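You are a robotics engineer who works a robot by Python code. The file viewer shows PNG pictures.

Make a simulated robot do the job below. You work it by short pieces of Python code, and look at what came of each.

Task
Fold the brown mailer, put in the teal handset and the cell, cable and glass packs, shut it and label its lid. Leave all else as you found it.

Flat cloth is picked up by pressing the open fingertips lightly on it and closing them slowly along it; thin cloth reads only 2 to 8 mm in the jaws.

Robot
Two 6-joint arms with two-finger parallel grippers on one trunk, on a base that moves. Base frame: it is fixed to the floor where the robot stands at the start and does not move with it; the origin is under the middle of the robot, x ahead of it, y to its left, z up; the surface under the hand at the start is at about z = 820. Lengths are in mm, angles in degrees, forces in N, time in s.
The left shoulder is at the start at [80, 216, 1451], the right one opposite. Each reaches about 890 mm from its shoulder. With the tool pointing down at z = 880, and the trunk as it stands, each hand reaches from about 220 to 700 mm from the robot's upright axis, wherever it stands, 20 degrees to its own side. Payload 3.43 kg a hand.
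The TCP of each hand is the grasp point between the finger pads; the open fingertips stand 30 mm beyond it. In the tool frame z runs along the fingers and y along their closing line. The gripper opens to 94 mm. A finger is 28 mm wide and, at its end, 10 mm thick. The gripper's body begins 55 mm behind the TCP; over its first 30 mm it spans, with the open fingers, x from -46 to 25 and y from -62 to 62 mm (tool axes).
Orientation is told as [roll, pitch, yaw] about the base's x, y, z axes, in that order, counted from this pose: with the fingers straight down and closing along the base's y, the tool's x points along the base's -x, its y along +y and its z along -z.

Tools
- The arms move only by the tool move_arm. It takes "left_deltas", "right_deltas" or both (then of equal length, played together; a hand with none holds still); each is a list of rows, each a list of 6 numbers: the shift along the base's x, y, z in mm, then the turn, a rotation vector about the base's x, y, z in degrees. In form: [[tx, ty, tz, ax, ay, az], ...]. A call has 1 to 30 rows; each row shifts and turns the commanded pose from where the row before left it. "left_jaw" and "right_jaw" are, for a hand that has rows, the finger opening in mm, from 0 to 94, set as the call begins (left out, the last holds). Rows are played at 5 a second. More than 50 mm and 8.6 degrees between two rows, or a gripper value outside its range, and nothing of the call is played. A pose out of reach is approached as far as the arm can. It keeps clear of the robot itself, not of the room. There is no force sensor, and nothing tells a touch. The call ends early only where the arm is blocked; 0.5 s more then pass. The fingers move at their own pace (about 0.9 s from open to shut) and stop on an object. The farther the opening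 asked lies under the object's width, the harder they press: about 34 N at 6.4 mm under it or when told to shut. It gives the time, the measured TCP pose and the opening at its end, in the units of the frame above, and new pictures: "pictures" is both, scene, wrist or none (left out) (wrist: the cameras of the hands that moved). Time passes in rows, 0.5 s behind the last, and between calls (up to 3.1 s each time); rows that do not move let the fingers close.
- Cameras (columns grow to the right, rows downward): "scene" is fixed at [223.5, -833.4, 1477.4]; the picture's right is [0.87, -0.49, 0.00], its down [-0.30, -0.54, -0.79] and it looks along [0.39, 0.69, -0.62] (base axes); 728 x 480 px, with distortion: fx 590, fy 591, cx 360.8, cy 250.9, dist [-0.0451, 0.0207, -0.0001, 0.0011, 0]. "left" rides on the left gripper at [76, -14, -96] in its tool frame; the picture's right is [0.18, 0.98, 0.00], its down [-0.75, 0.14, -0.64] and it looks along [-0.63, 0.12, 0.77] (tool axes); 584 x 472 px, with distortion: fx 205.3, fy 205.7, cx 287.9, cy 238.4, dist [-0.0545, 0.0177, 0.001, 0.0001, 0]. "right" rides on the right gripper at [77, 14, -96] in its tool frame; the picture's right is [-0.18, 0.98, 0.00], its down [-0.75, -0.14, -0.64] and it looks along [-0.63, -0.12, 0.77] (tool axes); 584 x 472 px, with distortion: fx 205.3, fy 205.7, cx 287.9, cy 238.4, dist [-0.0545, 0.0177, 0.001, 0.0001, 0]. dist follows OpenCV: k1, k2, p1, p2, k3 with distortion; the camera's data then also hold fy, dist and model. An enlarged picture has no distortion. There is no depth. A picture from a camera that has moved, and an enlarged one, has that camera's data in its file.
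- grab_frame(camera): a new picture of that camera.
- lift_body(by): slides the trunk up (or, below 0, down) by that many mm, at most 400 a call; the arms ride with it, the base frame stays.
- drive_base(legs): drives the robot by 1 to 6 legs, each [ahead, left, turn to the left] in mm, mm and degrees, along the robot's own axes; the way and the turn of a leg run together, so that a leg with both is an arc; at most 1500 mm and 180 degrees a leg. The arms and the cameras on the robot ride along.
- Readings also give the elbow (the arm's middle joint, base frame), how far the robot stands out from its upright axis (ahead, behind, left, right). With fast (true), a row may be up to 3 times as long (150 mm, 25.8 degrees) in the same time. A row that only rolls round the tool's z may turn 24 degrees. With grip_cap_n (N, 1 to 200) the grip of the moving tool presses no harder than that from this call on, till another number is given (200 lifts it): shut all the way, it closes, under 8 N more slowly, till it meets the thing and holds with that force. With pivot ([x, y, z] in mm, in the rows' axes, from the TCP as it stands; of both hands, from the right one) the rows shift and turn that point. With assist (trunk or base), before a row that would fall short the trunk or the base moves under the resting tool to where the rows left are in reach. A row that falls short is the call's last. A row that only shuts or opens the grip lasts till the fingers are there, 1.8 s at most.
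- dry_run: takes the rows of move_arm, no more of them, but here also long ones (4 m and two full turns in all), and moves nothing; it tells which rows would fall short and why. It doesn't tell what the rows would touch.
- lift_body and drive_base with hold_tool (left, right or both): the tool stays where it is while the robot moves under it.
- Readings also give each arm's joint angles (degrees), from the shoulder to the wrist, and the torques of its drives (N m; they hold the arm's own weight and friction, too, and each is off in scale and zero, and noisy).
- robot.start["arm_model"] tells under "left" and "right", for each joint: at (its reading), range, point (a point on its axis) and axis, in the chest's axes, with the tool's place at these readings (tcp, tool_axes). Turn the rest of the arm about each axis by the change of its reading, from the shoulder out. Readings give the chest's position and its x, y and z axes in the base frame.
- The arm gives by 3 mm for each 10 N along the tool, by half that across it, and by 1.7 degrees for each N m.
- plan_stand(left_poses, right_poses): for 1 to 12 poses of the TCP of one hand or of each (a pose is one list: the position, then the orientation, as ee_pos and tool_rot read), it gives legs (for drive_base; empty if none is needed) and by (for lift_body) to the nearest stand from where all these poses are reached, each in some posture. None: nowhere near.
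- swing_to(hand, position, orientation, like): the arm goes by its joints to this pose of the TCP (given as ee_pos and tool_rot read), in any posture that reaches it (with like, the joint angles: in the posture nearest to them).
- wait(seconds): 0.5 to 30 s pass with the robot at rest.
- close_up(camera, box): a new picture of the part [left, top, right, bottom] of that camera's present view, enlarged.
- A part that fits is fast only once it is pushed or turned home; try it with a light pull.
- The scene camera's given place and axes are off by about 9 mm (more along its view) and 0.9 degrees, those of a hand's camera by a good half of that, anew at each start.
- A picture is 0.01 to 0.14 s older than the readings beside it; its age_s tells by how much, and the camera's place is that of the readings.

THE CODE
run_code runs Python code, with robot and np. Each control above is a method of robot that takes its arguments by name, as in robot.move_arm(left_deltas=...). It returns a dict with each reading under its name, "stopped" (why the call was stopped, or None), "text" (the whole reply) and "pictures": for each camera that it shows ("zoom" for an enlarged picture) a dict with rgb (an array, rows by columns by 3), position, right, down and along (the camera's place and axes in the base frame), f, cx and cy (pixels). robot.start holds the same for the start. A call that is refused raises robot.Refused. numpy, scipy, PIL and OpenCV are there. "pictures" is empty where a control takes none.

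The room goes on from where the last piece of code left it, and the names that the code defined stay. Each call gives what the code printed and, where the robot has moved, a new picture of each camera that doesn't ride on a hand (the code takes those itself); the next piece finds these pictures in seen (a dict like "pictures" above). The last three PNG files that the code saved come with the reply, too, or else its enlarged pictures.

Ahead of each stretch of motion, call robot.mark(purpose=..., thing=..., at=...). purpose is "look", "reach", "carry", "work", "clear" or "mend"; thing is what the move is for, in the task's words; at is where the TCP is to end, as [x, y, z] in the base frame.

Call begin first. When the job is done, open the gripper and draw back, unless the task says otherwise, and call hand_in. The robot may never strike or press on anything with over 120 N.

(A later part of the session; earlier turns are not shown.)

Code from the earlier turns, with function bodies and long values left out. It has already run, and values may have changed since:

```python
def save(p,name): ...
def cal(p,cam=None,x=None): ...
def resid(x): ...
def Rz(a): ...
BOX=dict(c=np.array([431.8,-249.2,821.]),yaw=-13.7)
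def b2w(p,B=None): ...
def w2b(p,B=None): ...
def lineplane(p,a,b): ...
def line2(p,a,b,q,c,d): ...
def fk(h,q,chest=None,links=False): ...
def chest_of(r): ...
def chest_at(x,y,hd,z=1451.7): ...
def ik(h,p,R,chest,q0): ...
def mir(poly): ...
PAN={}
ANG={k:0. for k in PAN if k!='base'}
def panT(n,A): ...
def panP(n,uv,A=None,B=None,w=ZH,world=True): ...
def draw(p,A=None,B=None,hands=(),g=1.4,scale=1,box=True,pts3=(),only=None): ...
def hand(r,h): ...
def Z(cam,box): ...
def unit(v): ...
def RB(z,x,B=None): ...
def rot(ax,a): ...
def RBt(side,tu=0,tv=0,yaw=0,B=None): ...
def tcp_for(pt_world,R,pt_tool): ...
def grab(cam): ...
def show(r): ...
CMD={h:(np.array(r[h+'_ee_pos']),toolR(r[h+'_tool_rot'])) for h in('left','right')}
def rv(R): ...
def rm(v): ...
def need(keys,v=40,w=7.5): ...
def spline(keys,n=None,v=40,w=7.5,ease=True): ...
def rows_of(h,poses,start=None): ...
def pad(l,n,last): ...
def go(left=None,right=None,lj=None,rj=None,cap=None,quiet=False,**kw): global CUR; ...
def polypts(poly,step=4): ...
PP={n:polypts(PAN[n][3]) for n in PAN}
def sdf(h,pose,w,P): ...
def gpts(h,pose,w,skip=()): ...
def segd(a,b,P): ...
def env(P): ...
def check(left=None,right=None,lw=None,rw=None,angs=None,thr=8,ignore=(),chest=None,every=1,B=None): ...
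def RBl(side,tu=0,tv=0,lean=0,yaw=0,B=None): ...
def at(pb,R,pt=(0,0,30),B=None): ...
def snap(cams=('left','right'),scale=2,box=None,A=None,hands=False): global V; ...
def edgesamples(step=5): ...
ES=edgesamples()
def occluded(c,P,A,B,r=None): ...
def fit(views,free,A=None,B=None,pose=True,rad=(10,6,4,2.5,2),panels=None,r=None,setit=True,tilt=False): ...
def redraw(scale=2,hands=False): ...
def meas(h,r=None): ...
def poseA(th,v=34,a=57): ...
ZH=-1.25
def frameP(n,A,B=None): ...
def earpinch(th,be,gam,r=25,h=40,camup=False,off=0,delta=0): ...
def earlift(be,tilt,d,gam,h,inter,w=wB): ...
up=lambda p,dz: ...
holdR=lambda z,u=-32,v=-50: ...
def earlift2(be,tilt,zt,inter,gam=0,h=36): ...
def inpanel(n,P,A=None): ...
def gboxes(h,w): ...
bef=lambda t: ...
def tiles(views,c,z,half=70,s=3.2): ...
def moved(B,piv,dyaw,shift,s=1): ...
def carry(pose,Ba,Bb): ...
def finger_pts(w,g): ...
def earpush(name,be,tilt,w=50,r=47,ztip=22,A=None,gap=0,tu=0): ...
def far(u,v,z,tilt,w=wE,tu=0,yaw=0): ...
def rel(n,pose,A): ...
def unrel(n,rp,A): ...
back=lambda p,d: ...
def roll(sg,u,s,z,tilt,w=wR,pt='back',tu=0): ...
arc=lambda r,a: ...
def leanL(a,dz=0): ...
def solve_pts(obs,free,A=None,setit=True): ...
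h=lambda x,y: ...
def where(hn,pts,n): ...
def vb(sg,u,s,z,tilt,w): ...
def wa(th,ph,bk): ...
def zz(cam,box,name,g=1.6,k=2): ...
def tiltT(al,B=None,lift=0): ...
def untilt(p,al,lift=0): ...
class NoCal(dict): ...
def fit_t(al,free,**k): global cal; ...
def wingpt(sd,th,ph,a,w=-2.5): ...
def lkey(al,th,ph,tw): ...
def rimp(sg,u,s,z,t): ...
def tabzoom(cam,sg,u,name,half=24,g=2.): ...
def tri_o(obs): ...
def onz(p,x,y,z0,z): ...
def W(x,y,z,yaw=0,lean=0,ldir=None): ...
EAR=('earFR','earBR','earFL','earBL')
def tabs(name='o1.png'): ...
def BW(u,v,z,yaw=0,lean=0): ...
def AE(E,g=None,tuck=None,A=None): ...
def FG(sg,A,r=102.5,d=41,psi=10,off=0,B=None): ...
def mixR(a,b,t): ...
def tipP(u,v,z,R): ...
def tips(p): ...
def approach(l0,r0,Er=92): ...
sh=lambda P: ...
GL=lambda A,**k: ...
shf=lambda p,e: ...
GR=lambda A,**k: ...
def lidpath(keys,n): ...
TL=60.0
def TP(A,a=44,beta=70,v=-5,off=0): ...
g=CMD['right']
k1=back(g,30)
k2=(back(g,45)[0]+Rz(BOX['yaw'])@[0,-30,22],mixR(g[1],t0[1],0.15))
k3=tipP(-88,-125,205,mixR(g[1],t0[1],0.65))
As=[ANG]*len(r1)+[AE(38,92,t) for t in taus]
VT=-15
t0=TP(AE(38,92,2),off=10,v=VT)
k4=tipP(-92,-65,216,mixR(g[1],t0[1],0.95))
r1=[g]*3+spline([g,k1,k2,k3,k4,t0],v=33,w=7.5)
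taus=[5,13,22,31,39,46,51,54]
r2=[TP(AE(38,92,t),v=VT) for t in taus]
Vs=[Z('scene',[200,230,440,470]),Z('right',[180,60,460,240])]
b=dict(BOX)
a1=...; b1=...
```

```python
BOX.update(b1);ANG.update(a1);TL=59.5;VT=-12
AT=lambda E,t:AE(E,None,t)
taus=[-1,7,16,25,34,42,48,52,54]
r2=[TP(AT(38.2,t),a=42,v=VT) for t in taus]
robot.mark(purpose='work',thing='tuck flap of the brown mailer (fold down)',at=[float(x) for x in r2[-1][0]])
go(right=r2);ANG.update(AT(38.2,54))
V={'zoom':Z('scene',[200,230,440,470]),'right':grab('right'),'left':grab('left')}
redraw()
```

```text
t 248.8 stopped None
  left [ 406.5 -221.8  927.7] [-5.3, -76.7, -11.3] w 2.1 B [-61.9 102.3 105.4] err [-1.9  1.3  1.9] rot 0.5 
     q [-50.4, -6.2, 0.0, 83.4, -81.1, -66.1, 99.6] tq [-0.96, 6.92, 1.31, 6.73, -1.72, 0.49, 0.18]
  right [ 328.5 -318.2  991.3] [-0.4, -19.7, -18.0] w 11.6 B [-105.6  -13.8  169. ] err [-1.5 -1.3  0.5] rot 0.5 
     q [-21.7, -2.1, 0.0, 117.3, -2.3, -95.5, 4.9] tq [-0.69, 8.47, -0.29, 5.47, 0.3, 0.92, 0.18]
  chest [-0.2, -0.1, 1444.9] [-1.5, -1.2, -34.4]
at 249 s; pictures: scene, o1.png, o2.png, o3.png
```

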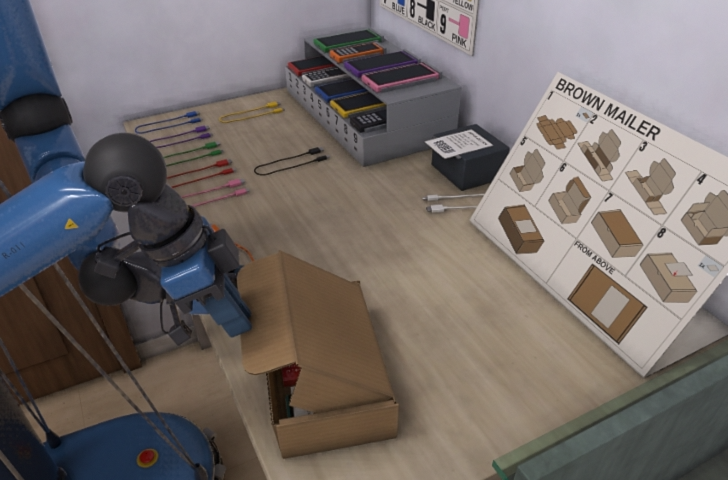

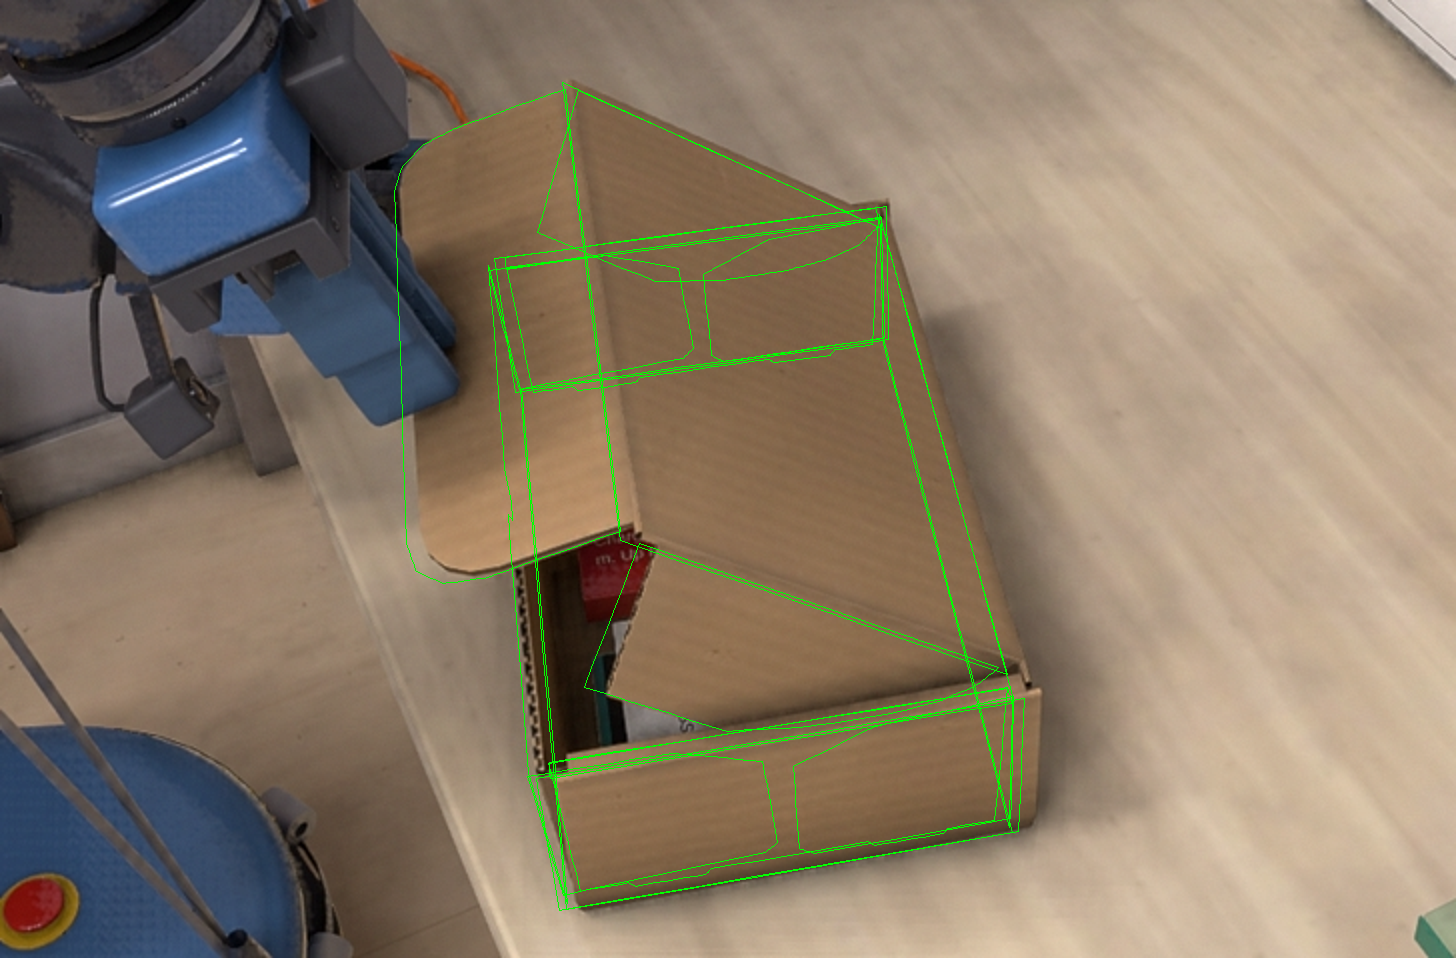

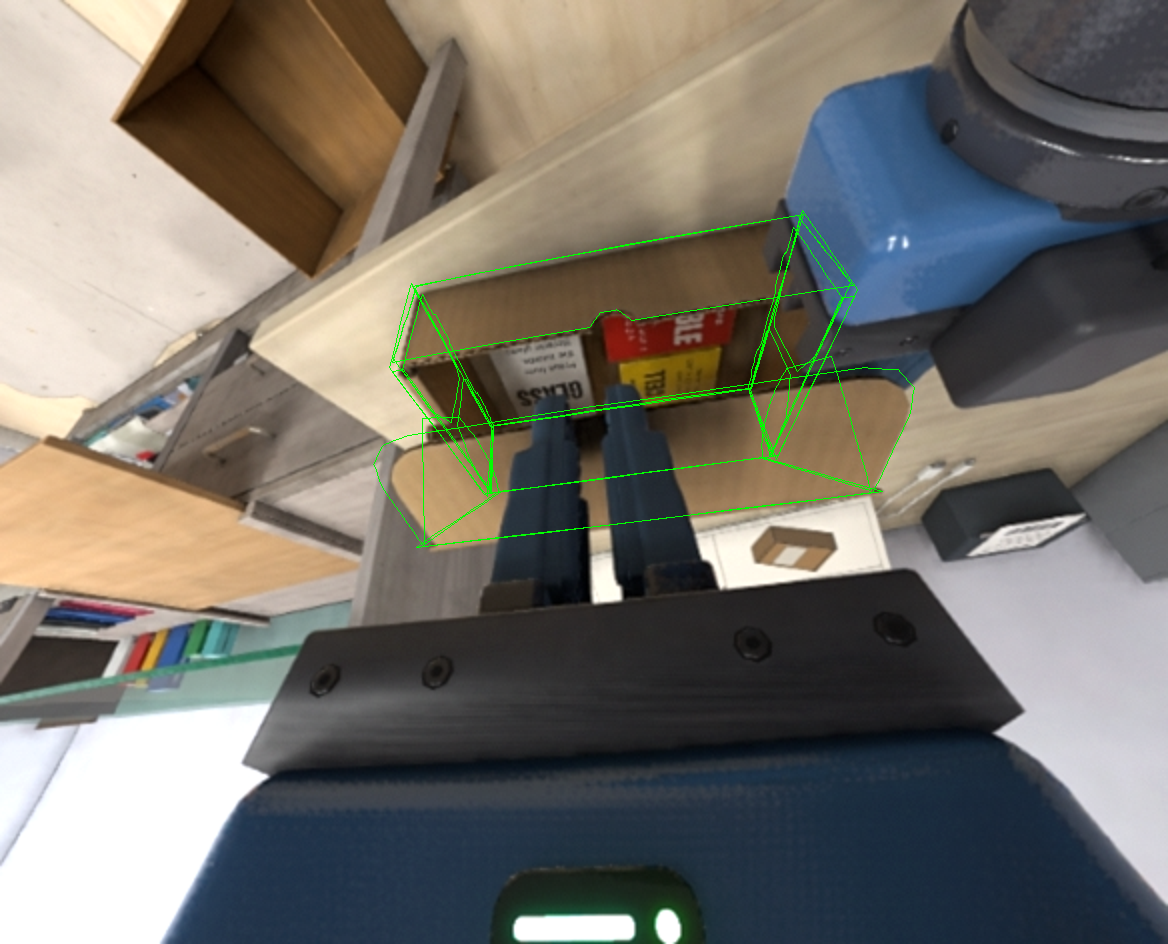

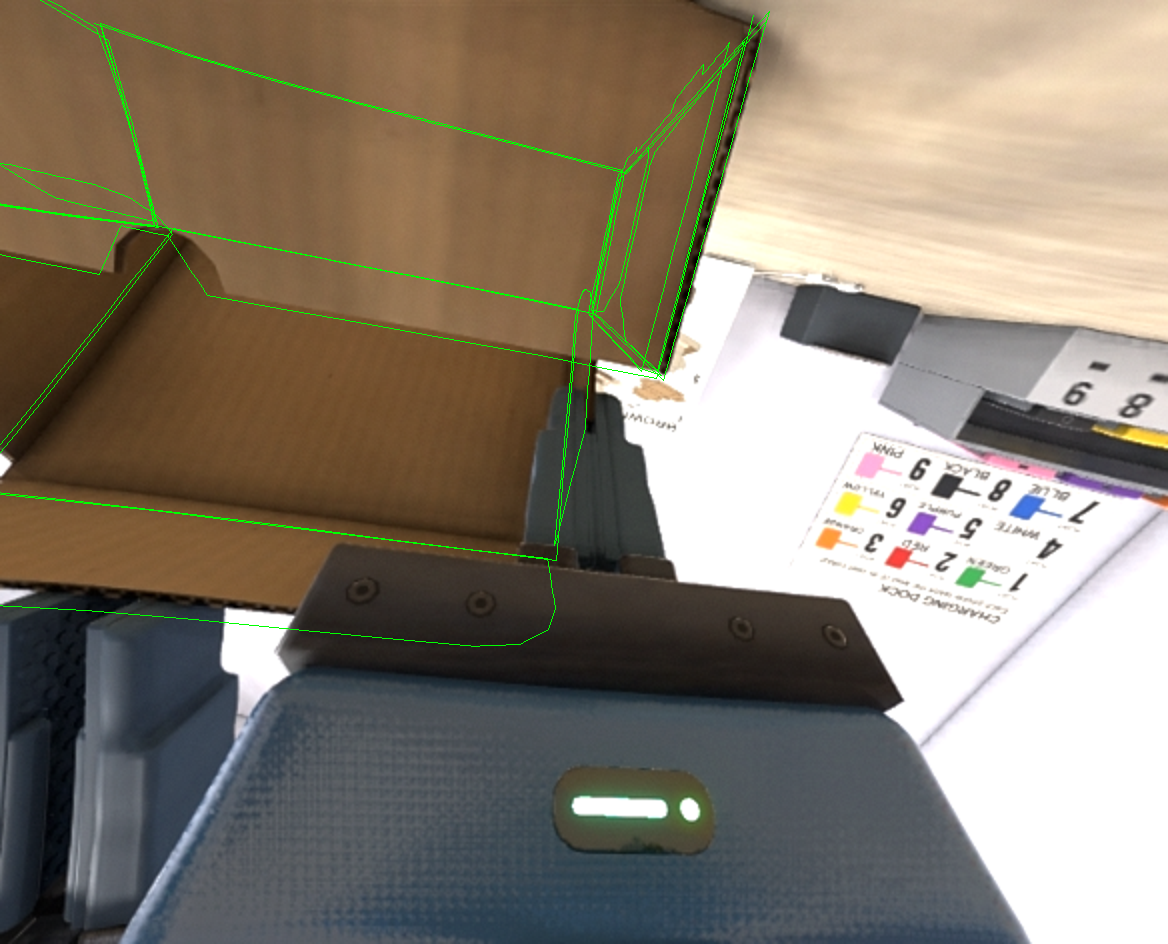

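```python
PAN['tuck']=('lid',(280,0),(1,0),[(280,-98),(280,98),(317.5,98),(329.5,95),(337.5,87),(340,76),(340,-76),(337.5,-87),(329.5,-95),(317.5,-98)])
print(type(ES['tuck']),ES['tuck'].shape,PP['tuck'].shape)
for D_ in (ES,PP):
    X=D_['tuck'];X[:,0]=280+(X[:,0]-280)*60/62.5;X[:,1]*=98/99
Vs=[Z('scene',[200,230,440,470]),Z('right',[180,90,480,290])]
b=dict(BOX);b['c']=b2w([3,2.5,0]);b['yaw']+=1.2
for p in Vs:
    a1,b1=fit([p],['lid','tuck'],B=b,panels=['front','outL','outR','rimL','rimR','lid','tuck'],rad=(4,3,2),setit=False);print(p['cam'],np.round(w2b(b1['c']),1))
a1,b1=fit(Vs,['lid','tuck'],B=b,panels=['front','outL','outR','rimL','rimR','lid','tuck'],rad=(4,3,2),setit=False);print(np.round(w2b(b1['c']),1),180-a1['back']-a1['lid'])
BOX.update(b1);ANG.update(a1)
for i,p in enumerate(Vs): save(draw(cal(p),scale=2,g=1.3),'o%d.png'%(i+1))
m=meas('right');print('rear corner',np.round(inpanel('tuck',m[0]+m[1]@[-14,0,30]),1))
g=CMD['left']
Rb=RBt((-1,0),tv=10)
bs=at([87.5,22,40],Rb)
kl=[g,back(g,26),tipP(-55,140,116,mixR(g[1],Rb,0.15)),tipP(30,150,128,mixR(g[1],Rb,0.55)),tipP(96,85,112,mixR(g[1],Rb,0.9)),at([98,30,72],Rb),bs]
l=[g]*3+spline(kl,v=36,w=7.5)
print(len(l),[tips(p) for p in l[3:]])
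check(l,None,[14]*8+[14,14,14,14,14],12,ignore=EAR,thr=12)
```

```text
<class 'numpy.ndarray'> (97, 4) (973, 2)
fit c [ 436.4 -339.5  822.3] yaw -17.5 {'lid': 51.0, 'tuck': 47.9} med 0.33 379
scene [3.6 0.  0. ]
fit c [ 436.6 -336.3  822.3] yaw -17.3 {'lid': 51.0, 'tuck': 55.3} med 0.12 196
right [2.7 3.1 0. ]
fit c [ 436.9 -336.9  822.3] yaw -17.5 {'lid': 51.1, 'tuck': 55.5} med 0.23 544
[3.2 2.6 0. ] 38.442900466116484
rear corner [326.8 -15.2  -6. ]
17 [array([-55.9,  98.8, 101.4]), array([-59.3, 124.7, 110.4]), array([-51.1, 141.1, 117.5]), array([-32.9, 145. , 122.3]), array([-10. , 148.4, 126.4]), array([ 13.2, 150.3, 128.5]), array([ 32.2, 149.7, 127.7]), array([ 52.9, 140.3, 124.7]), array([ 75.1, 121.8, 120.5]), array([ 91.9,  98.1, 115.2]), array([ 98.5,  70.7, 106.5]), array([100.1,  37.8,  83.5]), array([92.8, 24.7, 54.4]), array([87.5, 22. , 40. ])]
 0 |L J[-50  -6  83 -82 -66 100] tuck:knu 7.4 dustL:rib 4.6 |R J[-22  -2 117  -2 -95   5] tuck:tip 3.8 |hands 38
 1 |L J[-50  -6  83 -82 -66 100] tuck:knu 7.4 dustL:rib 4.6 |R J[-22  -2 117  -2 -95   5] tuck:tip 3.8 |hands 38
 2 |L J[-50  -6  83 -82 -66 100] tuck:knu 7.4 dustL:rib 4.6 |R J[-22  -2 117  -2 -95   5] tuck:tip 3.8 |hands 38
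 3 |L J[-54  -7  85 -80 -70 100] tuck:fin 10.3 dustL:tip 6.6 |R J[-22  -2 117  -2 -95   5] tuck:tip 3.8 |hands 38
 4 |L J[-52 -13  96 -72 -67  91] tuck:fin 8.9 |R J[-22  -2 117  -2 -95   5] tuck:tip 3.8
 5 |L J[-46 -15 105 -60 -64  80] |R J[-22  -2 117  -2 -95   5] tuck:tip 3.8
 6 |L J[-38 -14 109 -48 -63  67] |R J[-22  -2 117  -2 -95   5] tuck:tip 3.8
 7 |L J[-31 -11 111 -34 -65  53] |R J[-22  -2 117  -2 -95   5] tuck:tip 3.8
 8 |L J[-24  -6 111 -23 -70  43] |R J[-22  -2 117  -2 -95   5] tuck:tip 3.8
 9 |L J[-19  -1 109 -14 -77  36] |R J[-22  -2 117  -2 -95   5] tuck:tip 3.8
10 |L J[-15   6 103  -8 -83  32] |R J[-22  -2 117  -2 -95   5] tuck:tip 3.8
11 |L J[-13  14  94  -3 -87  30] |R J[-22  -2 117  -2 -95   5] tuck:tip 3.8
12 |L J[-13  22  82   2 -90  30] |R J[-22  -2 117  -2 -95   5] tuck:tip 3.8
13 |L J[-13  29  71   5 -90  31] |R J[-22  -2 117  -2 -95   5] tuck:tip 3.8
14 |L J[-15  35  55   7 -84  32] |R J[-22  -2 117  -2 -95   5] tuck:tip 3.8
15 |L J[-16  38  45   9 -78  32] back:tip 8.8 lid:tip 8.8 |R J[-22  -2 117  -2 -95   5] tuck:tip 3.8
16 |L J[-17  38  42   9 -75  32] back:tip 3.3 lid:fin 3.4 |R J[-22  -2 117  -2 -95   5] tuck:tip 3.8
at 249 s; pictures: o1.png, o2.png
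```

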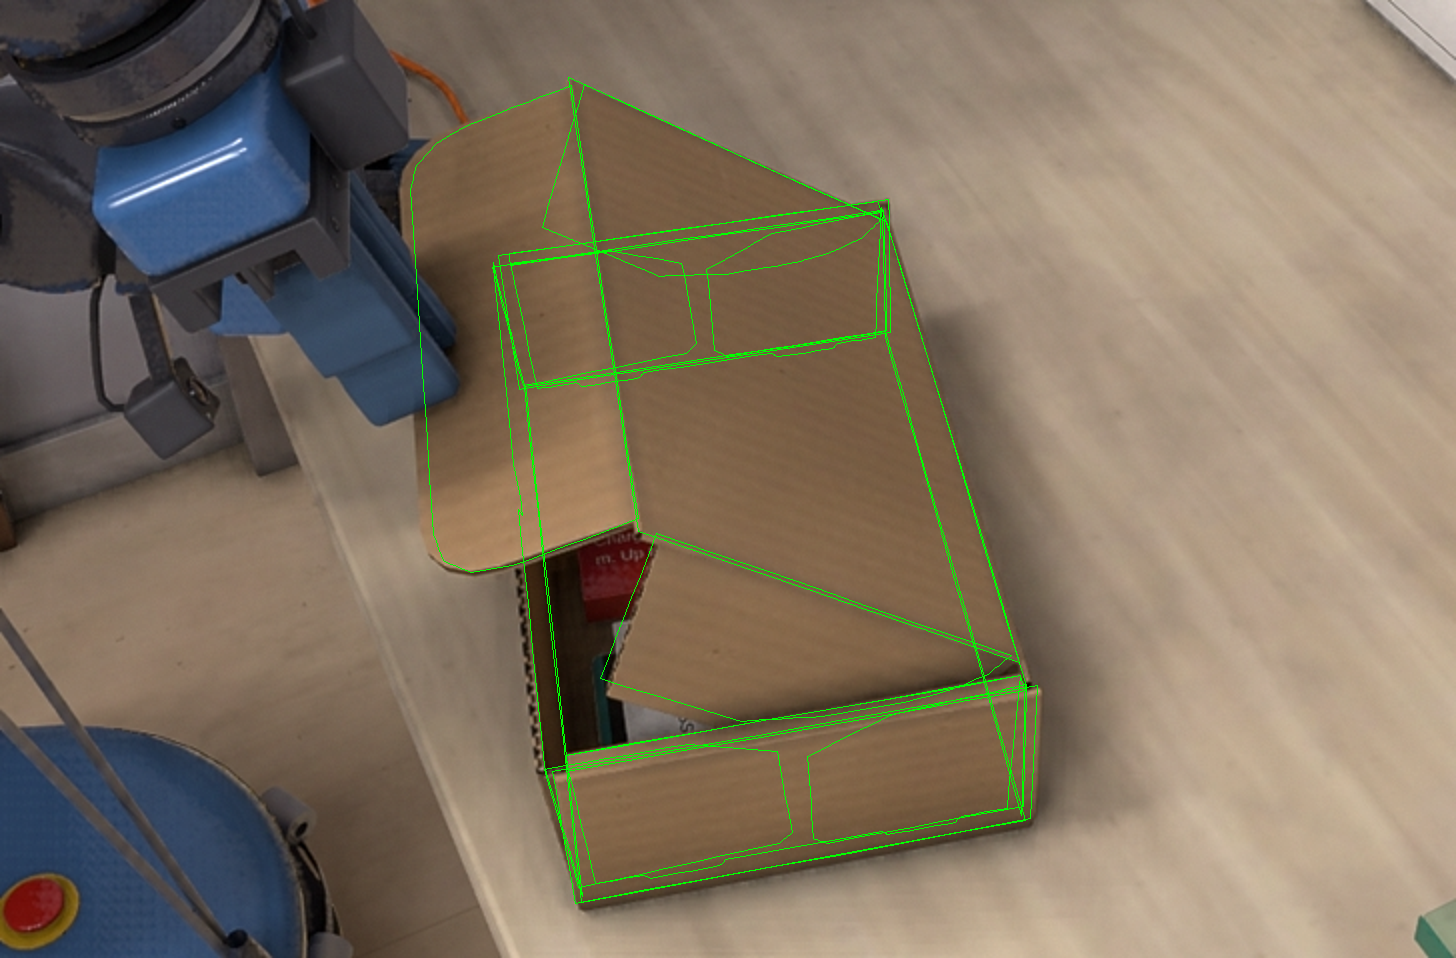

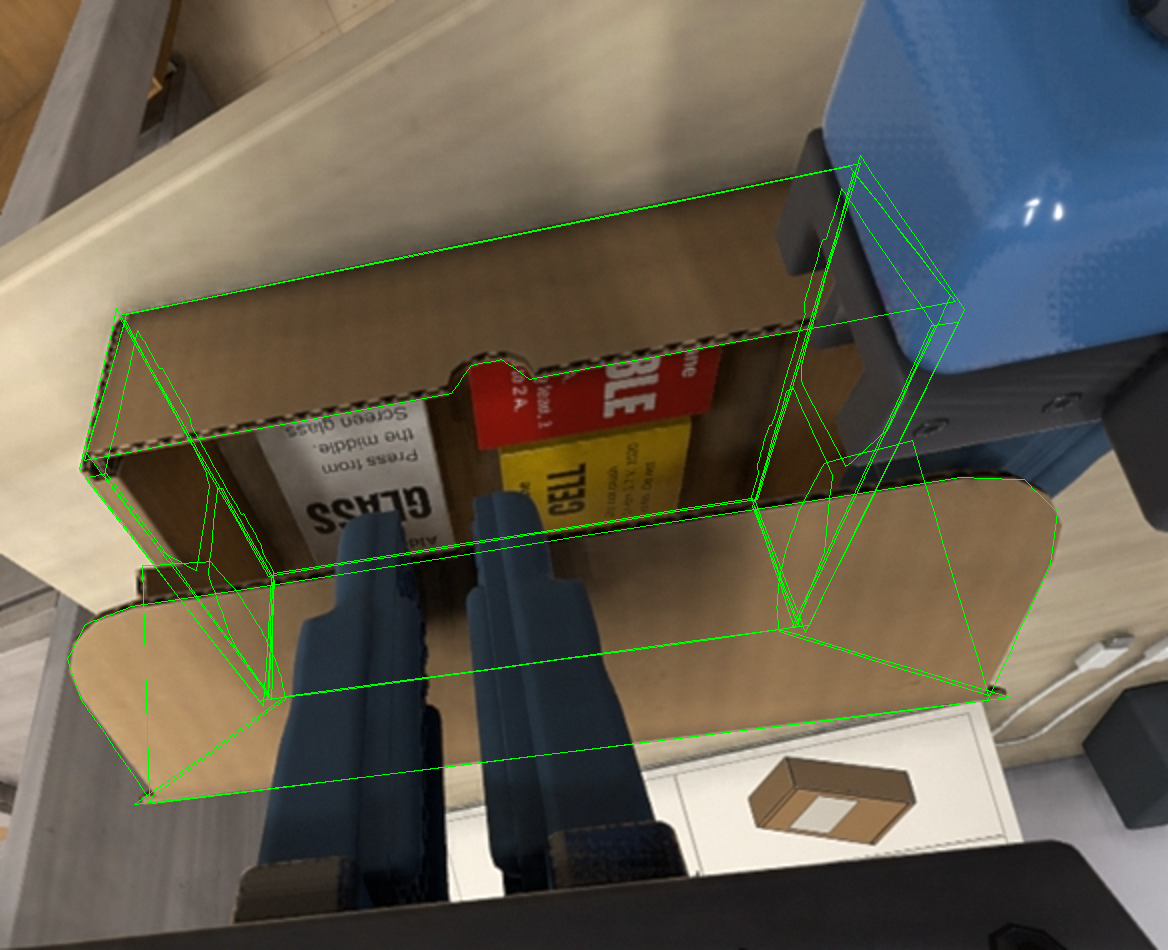

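```python
ANG['tuck']=53
bs=at([89,20,40],Rb);bs=(bs[0]+[1.5,0,0],bs[1])
kl=[g,back(g,27),tipP(-56,140,114,mixR(g[1],Rb,0.13)),tipP(30,165,128,mixR(g[1],Rb,0.55)),tipP(100,105,112,mixR(g[1],Rb,0.9)),at([102,32,72],Rb),bs]
l=[g]*3+spline(kl,v=36,w=7.5)
nsp=8
check(l[3:],None,[12]*(nsp-3)+[20,40,60,76],12,ignore=EAR,thr=12)
robot.mark(purpose='reach',thing='back wall of the brown mailer (to steady it)',at=[float(x) for x in bs[0]])
go(l[:nsp],lj=12,quiet=True)
go(l[nsp:],lj=76)
V={'zoom':Z('scene',[200,230,440,470]),'right':grab('right'),'left':grab('left')}
redraw()
```

```text
0 |L J[-54  -7  85 -80 -70 100] dustL:tip 5.2 |R J[-22  -2 117  -2 -95   5] tuck:tip 1.2 |hands 38
 1 |L J[-52 -13  96 -73 -68  92] |R J[-22  -2 117  -2 -95   5] tuck:tip 1.2
 2 |L J[-46 -15 104 -62 -64  81] |R J[-22  -2 117  -2 -95   5] tuck:tip 1.2
 3 |L J[-39 -15 109 -49 -62  68] |R J[-22  -2 117  -2 -95   5] tuck:tip 1.2
 4 |L J[-31 -12 112 -36 -64  55] |R J[-22  -2 117  -2 -95   5] tuck:tip 1.2
 5 |L J[-24  -8 112 -25 -68  44] |R J[-22  -2 117  -2 -95   5] tuck:tip 1.2
 6 |L J[-18  -4 111 -15 -74  35] |R J[-22  -2 117  -2 -95   5] tuck:tip 1.2
 7 |L J[-14   2 107  -9 -81  31] |R J[-22  -2 117  -2 -95   5] tuck:tip 1.2
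 8 |L J[-11  10  99  -3 -86  28] |R J[-22  -2 117  -2 -95   5] tuck:tip 1.2
 9 |L J[-10  18  88   1 -89  28] |R J[-22  -2 117  -2 -95   5] tuck:tip 1.2
10 |L J[-11  25  77   5 -91  28] |R J[-22  -2 117  -2 -95   5] tuck:tip 1.2
11 |L J[-13  31  66   6 -88  30] |R J[-22  -2 117  -2 -95   5] tuck:tip 1.2
12 |L J[-15  36  53   8 -83  31] |R J[-22  -2 117  -2 -95   5] tuck:tip 1.2
13 |L J[-16  39  43   9 -77  31] back:tip 11.9 lid:tip 11.9 |R J[-22  -2 117  -2 -95   5] tuck:tip 1.2
14 |L J[-17  39  40   9 -74  32] back:tip 6.2 lid:fin 6.3 |R J[-22  -2 117  -2 -95   5] tuck:tip 1.2
t 254.6 stopped None
  left [ 531.3 -339.4  894.3] [-9.8, -0.4, -17.8] w 76.2 B [90.7 26.  72. ] err [0.4 0.2 2.5] rot 0.5 
     q [-16.9, 39.1, 0.0, 41.2, 8.3, -74.8, 31.6] tq [-1.49, 14.84, 1.19, 4.25, 0.39, -0.39, 0.22]
  right [ 329.2 -317.9  989.5] [-0.4, -19.7, -18.0] w 11.6 B [-108.5  -14.3  167.2] err [-0.8 -1.  -1.3] rot 0.5 
     q [-21.7, -2.2, 0.0, 117.2, -2.2, -95.5, 4.9] tq [-0.46, 9.62, -0.29, 6.51, 0.06, 0.99, 0.2]
  chest [-0.4, -0.2, 1444.9] [-1.5, -1.2, -34.4]
at 255 s; pictures: scene, o1.png, o2.png, o3.png
```

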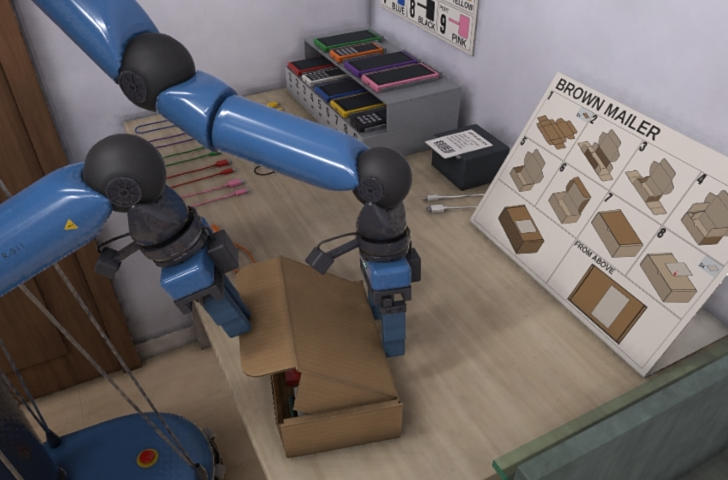

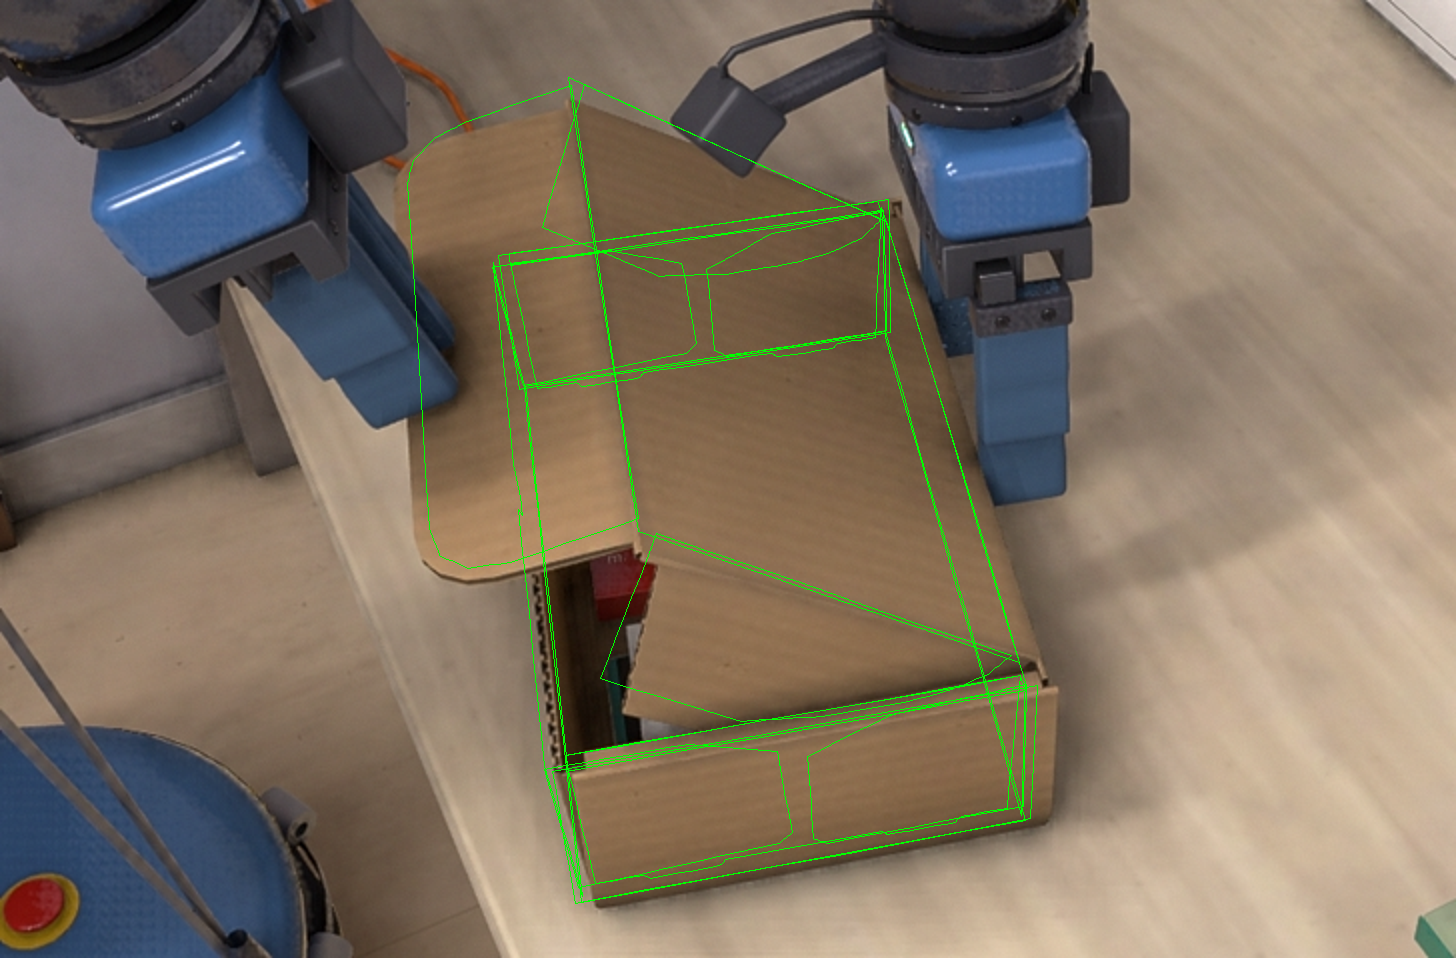

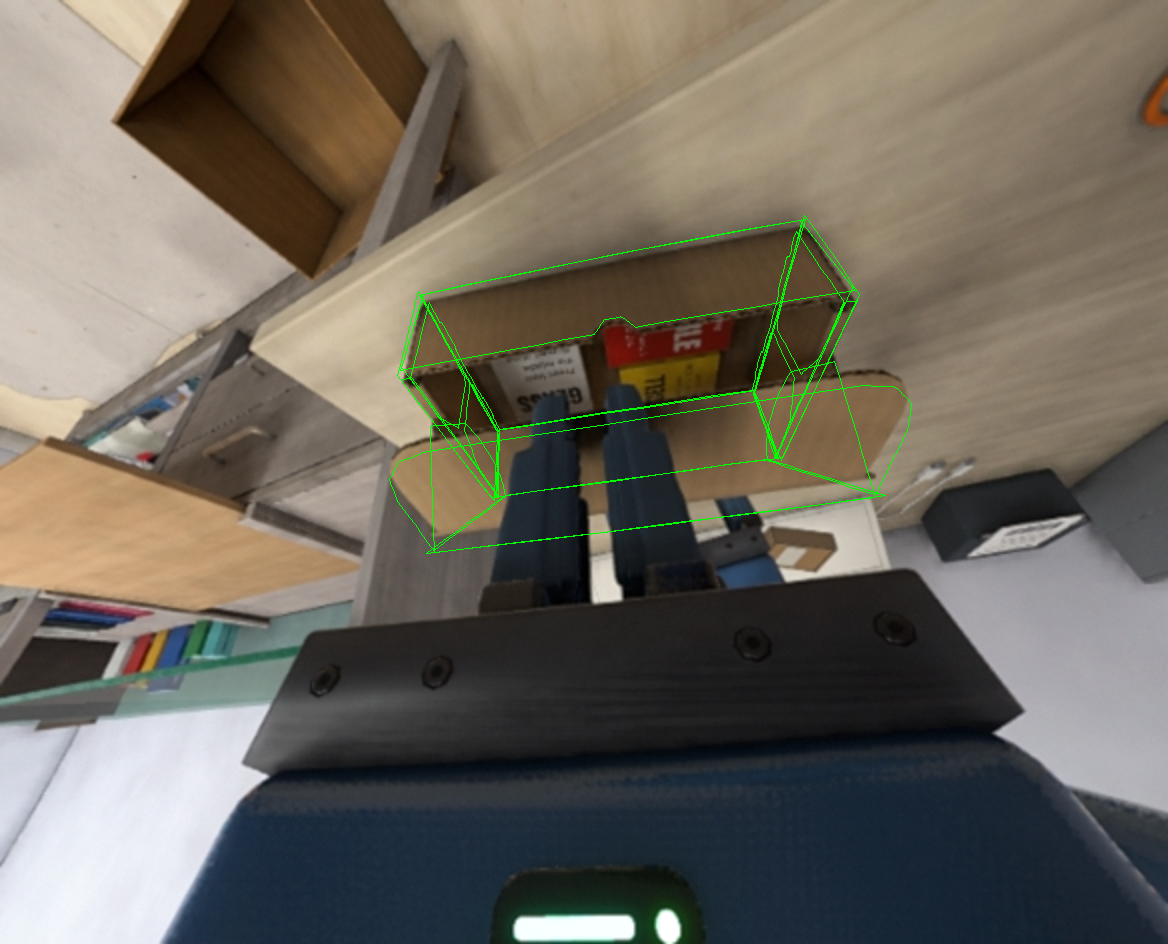

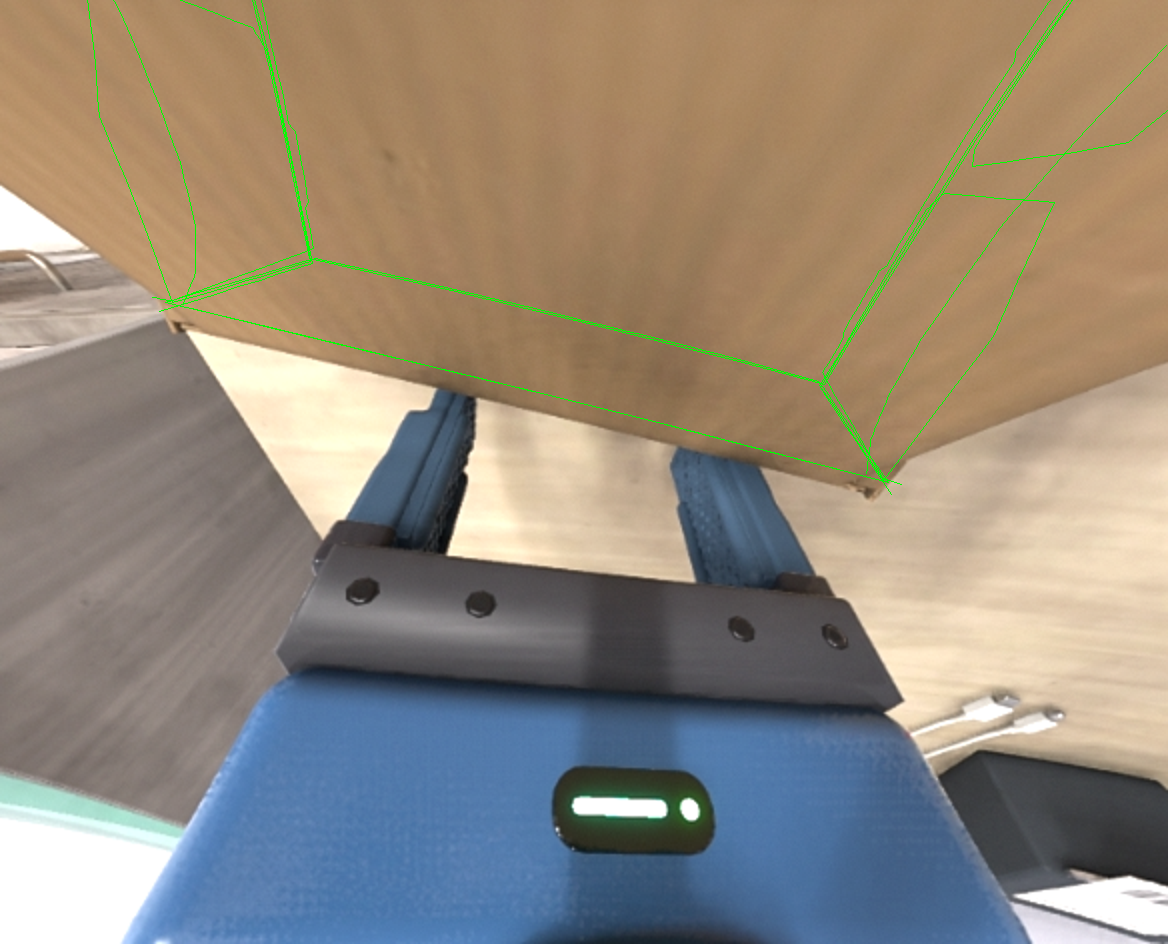

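```python
LBL2=Z('left',[470,350,584,472])
Vs=[Z('scene',[200,230,440,470]),Z('right',[180,90,480,290])]
b=dict(BOX);b['c']=b2w([5.5,0.5,0]);b['yaw']+=0.3
a=AE(35,None,41)
for p in Vs:
    a1,b1=fit([p],['lid','tuck'],A=a,B=b,panels=['front','outL','outR','rimL','rimR','lid','tuck'],rad=(5,3,2),setit=False);print(p['cam'],np.round(w2b(b1['c']),1))
a1,b1=fit(Vs,['lid','tuck'],A=a,B=b,panels=['front','outL','outR','rimL','rimR','lid','tuck'],rad=(5,3,2),setit=False);print(np.round(w2b(b1['c']),1),180-a1['back']-a1['lid'])
BOX.update(b1);ANG.update(a1)
for i,p in enumerate(Vs): save(draw(cal(p),scale=2,g=1.3),'o%d.png'%(i+1))
m=meas('right');print('rear corner',np.round(inpanel('tuck',m[0]+m[1]@[-14,0,30]),1),'front corner',np.round(inpanel('tuck',m[0]+m[1]@[14,0,30]),1),'tip in tool',np.round((panP('tuck',[340,-14],w=ZH-1.25)-m[0])@m[1],1))
m=meas('left');print([np.round(w2b(m[0]+m[1]@[14,y,10]),1) for y in(-43,43)])
```

```text
fit c [ 442.2 -338.5  822.3] yaw -17.4 {'lid': 55.5, 'tuck': 41.7} med 0.29 340
scene [5.5 0.  0. ]
fit c [ 441.2 -338.   822.3] yaw -17.2 {'lid': 55.1, 'tuck': 44.0} med 0.13 267
right [4.4 0.2 0. ]
fit c [ 441.5 -338.2  822.3] yaw -17.2 {'lid': 55.1, 'tuck': 44.1} med 0.27 604
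[4.8 0.1 0. ] 34.396480212751236
rear corner [324.3 -14.4  -5.9] front corner [351.9 -14.1  -1. ] tip in tool [ 2.   0.2 30.6]
[array([ 71.7, -18.5,  69.4]), array([72.6, 66.2, 54.7])]
at 255 s; pictures: o1.png, o2.png
```

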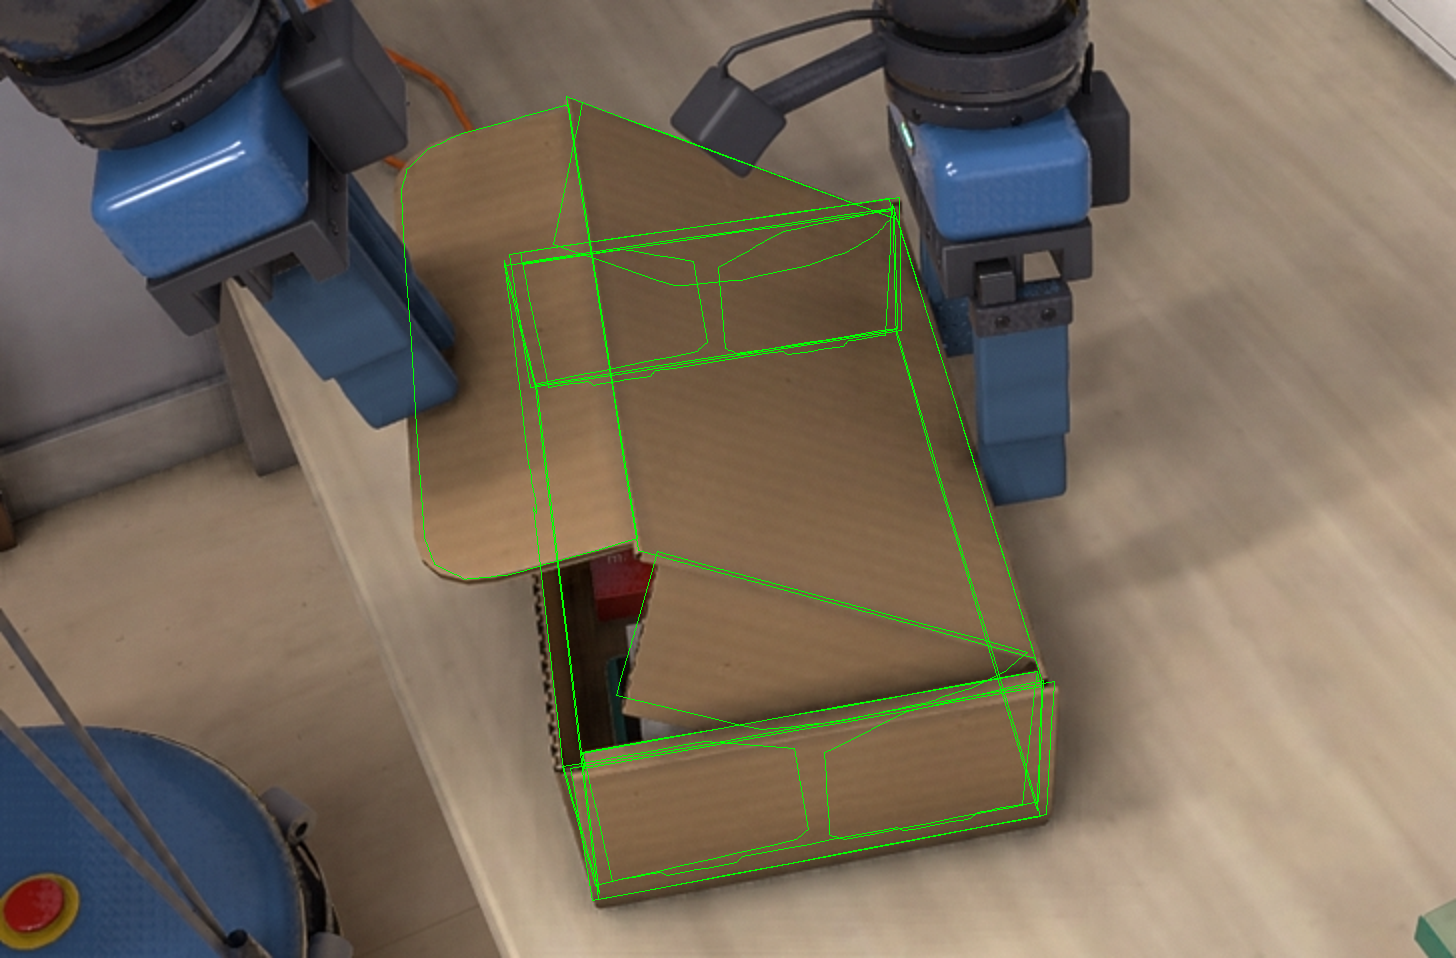

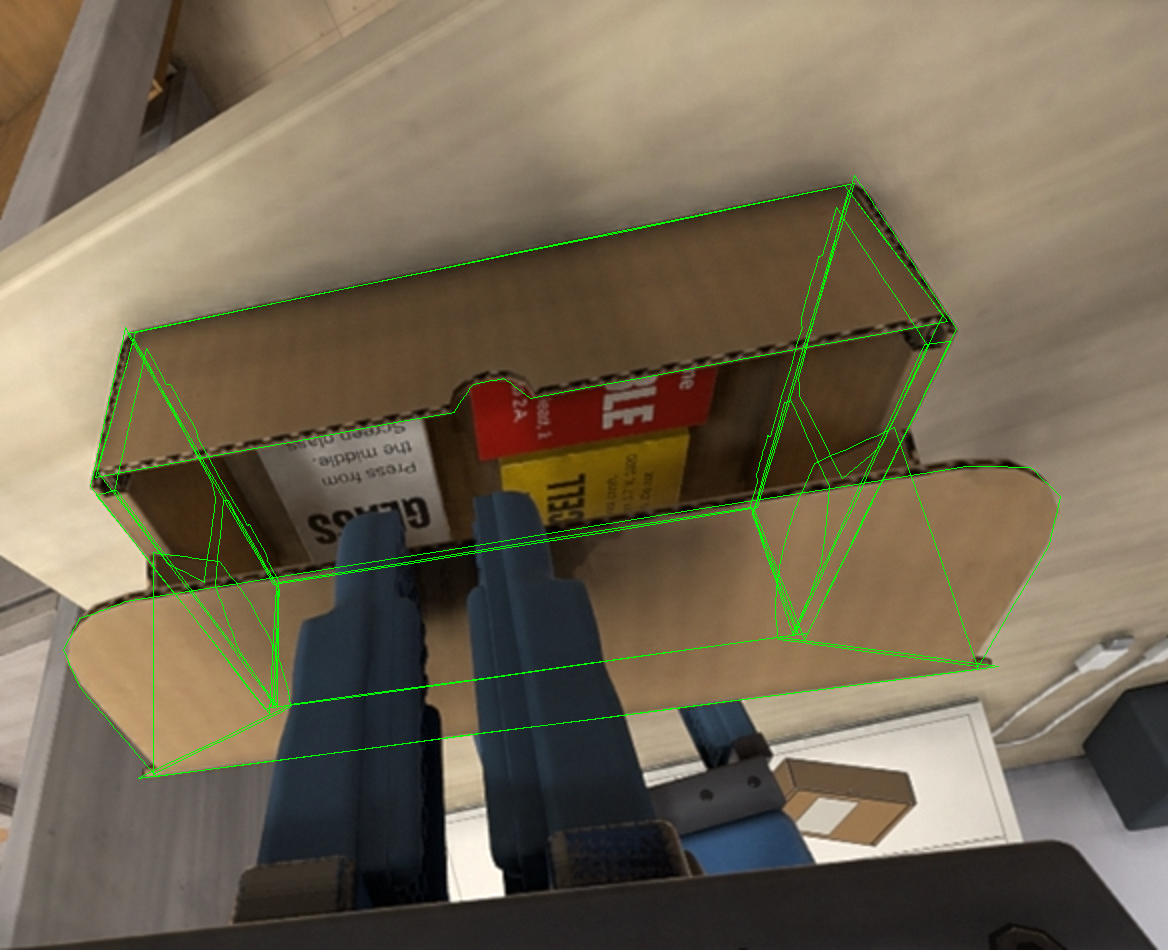

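```python
TL=60;eR=np.array([-0.8,-1.0,-0.5])
ET=lidpath([(34.4,44),(34.2,55),(33.6,72),(32.5,90)],7)
r2=[shf(TP(AT(E,t),a=44,v=-14),eR) for E,t in ET]
print([tips(p) for p in r2])
robot.mark(purpose='work',thing='tuck flap of the brown mailer (fold in)',at=[float(x) for x in TP(AT(20,105),a=44,v=-14)[0]])
go(right=r2);ANG.update(AT(*ET[-1]))
V={'zoom':Z('scene',[200,230,440,470]),'right':Z('right',[160,90,480,290])}
redraw()
```

```text
[array([-101.7,  -12.8,  134.2]), array([-99.8, -12.8, 126.6]), array([-97.7, -12.8, 120.7]), array([-94.9, -12.8, 115. ]), array([-91.5, -12.8, 109.5]), array([-87.6, -12.8, 104.4]), array([-85.5, -12.8, 102. ])]
t 256.2 stopped None
  left [ 531.  -339.4  894. ] [-9.9, -0.3, -17.8] w 76.2 B [85.8 25.3 71.7] err [0.1 0.2 2.2] rot 0.4 
     q [-16.9, 39.0, 0.0, 41.3, 8.4, -74.7, 31.7] tq [-1.34, 15.36, 1.27, 4.14, 0.31, -0.39, 0.14]
  right [ 344.4 -323.   952.2] [-0.4, -19.7, -17.1] w 11.7 B [-97.3 -14.3 129.9] err [-1.9 -0.9 -0.3] rot 0.5 
     q [-21.3, -1.0, 0.0, 109.1, -1.7, -88.5, 3.8] tq [-0.06, 10.52, -0.14, 6.26, 0.13, 1.2, 0.13]
  chest [-0.4, -0.1, 1444.9] [-1.5, -1.2, -34.4]
at 256 s; pictures: scene, o1.png, o2.png
```

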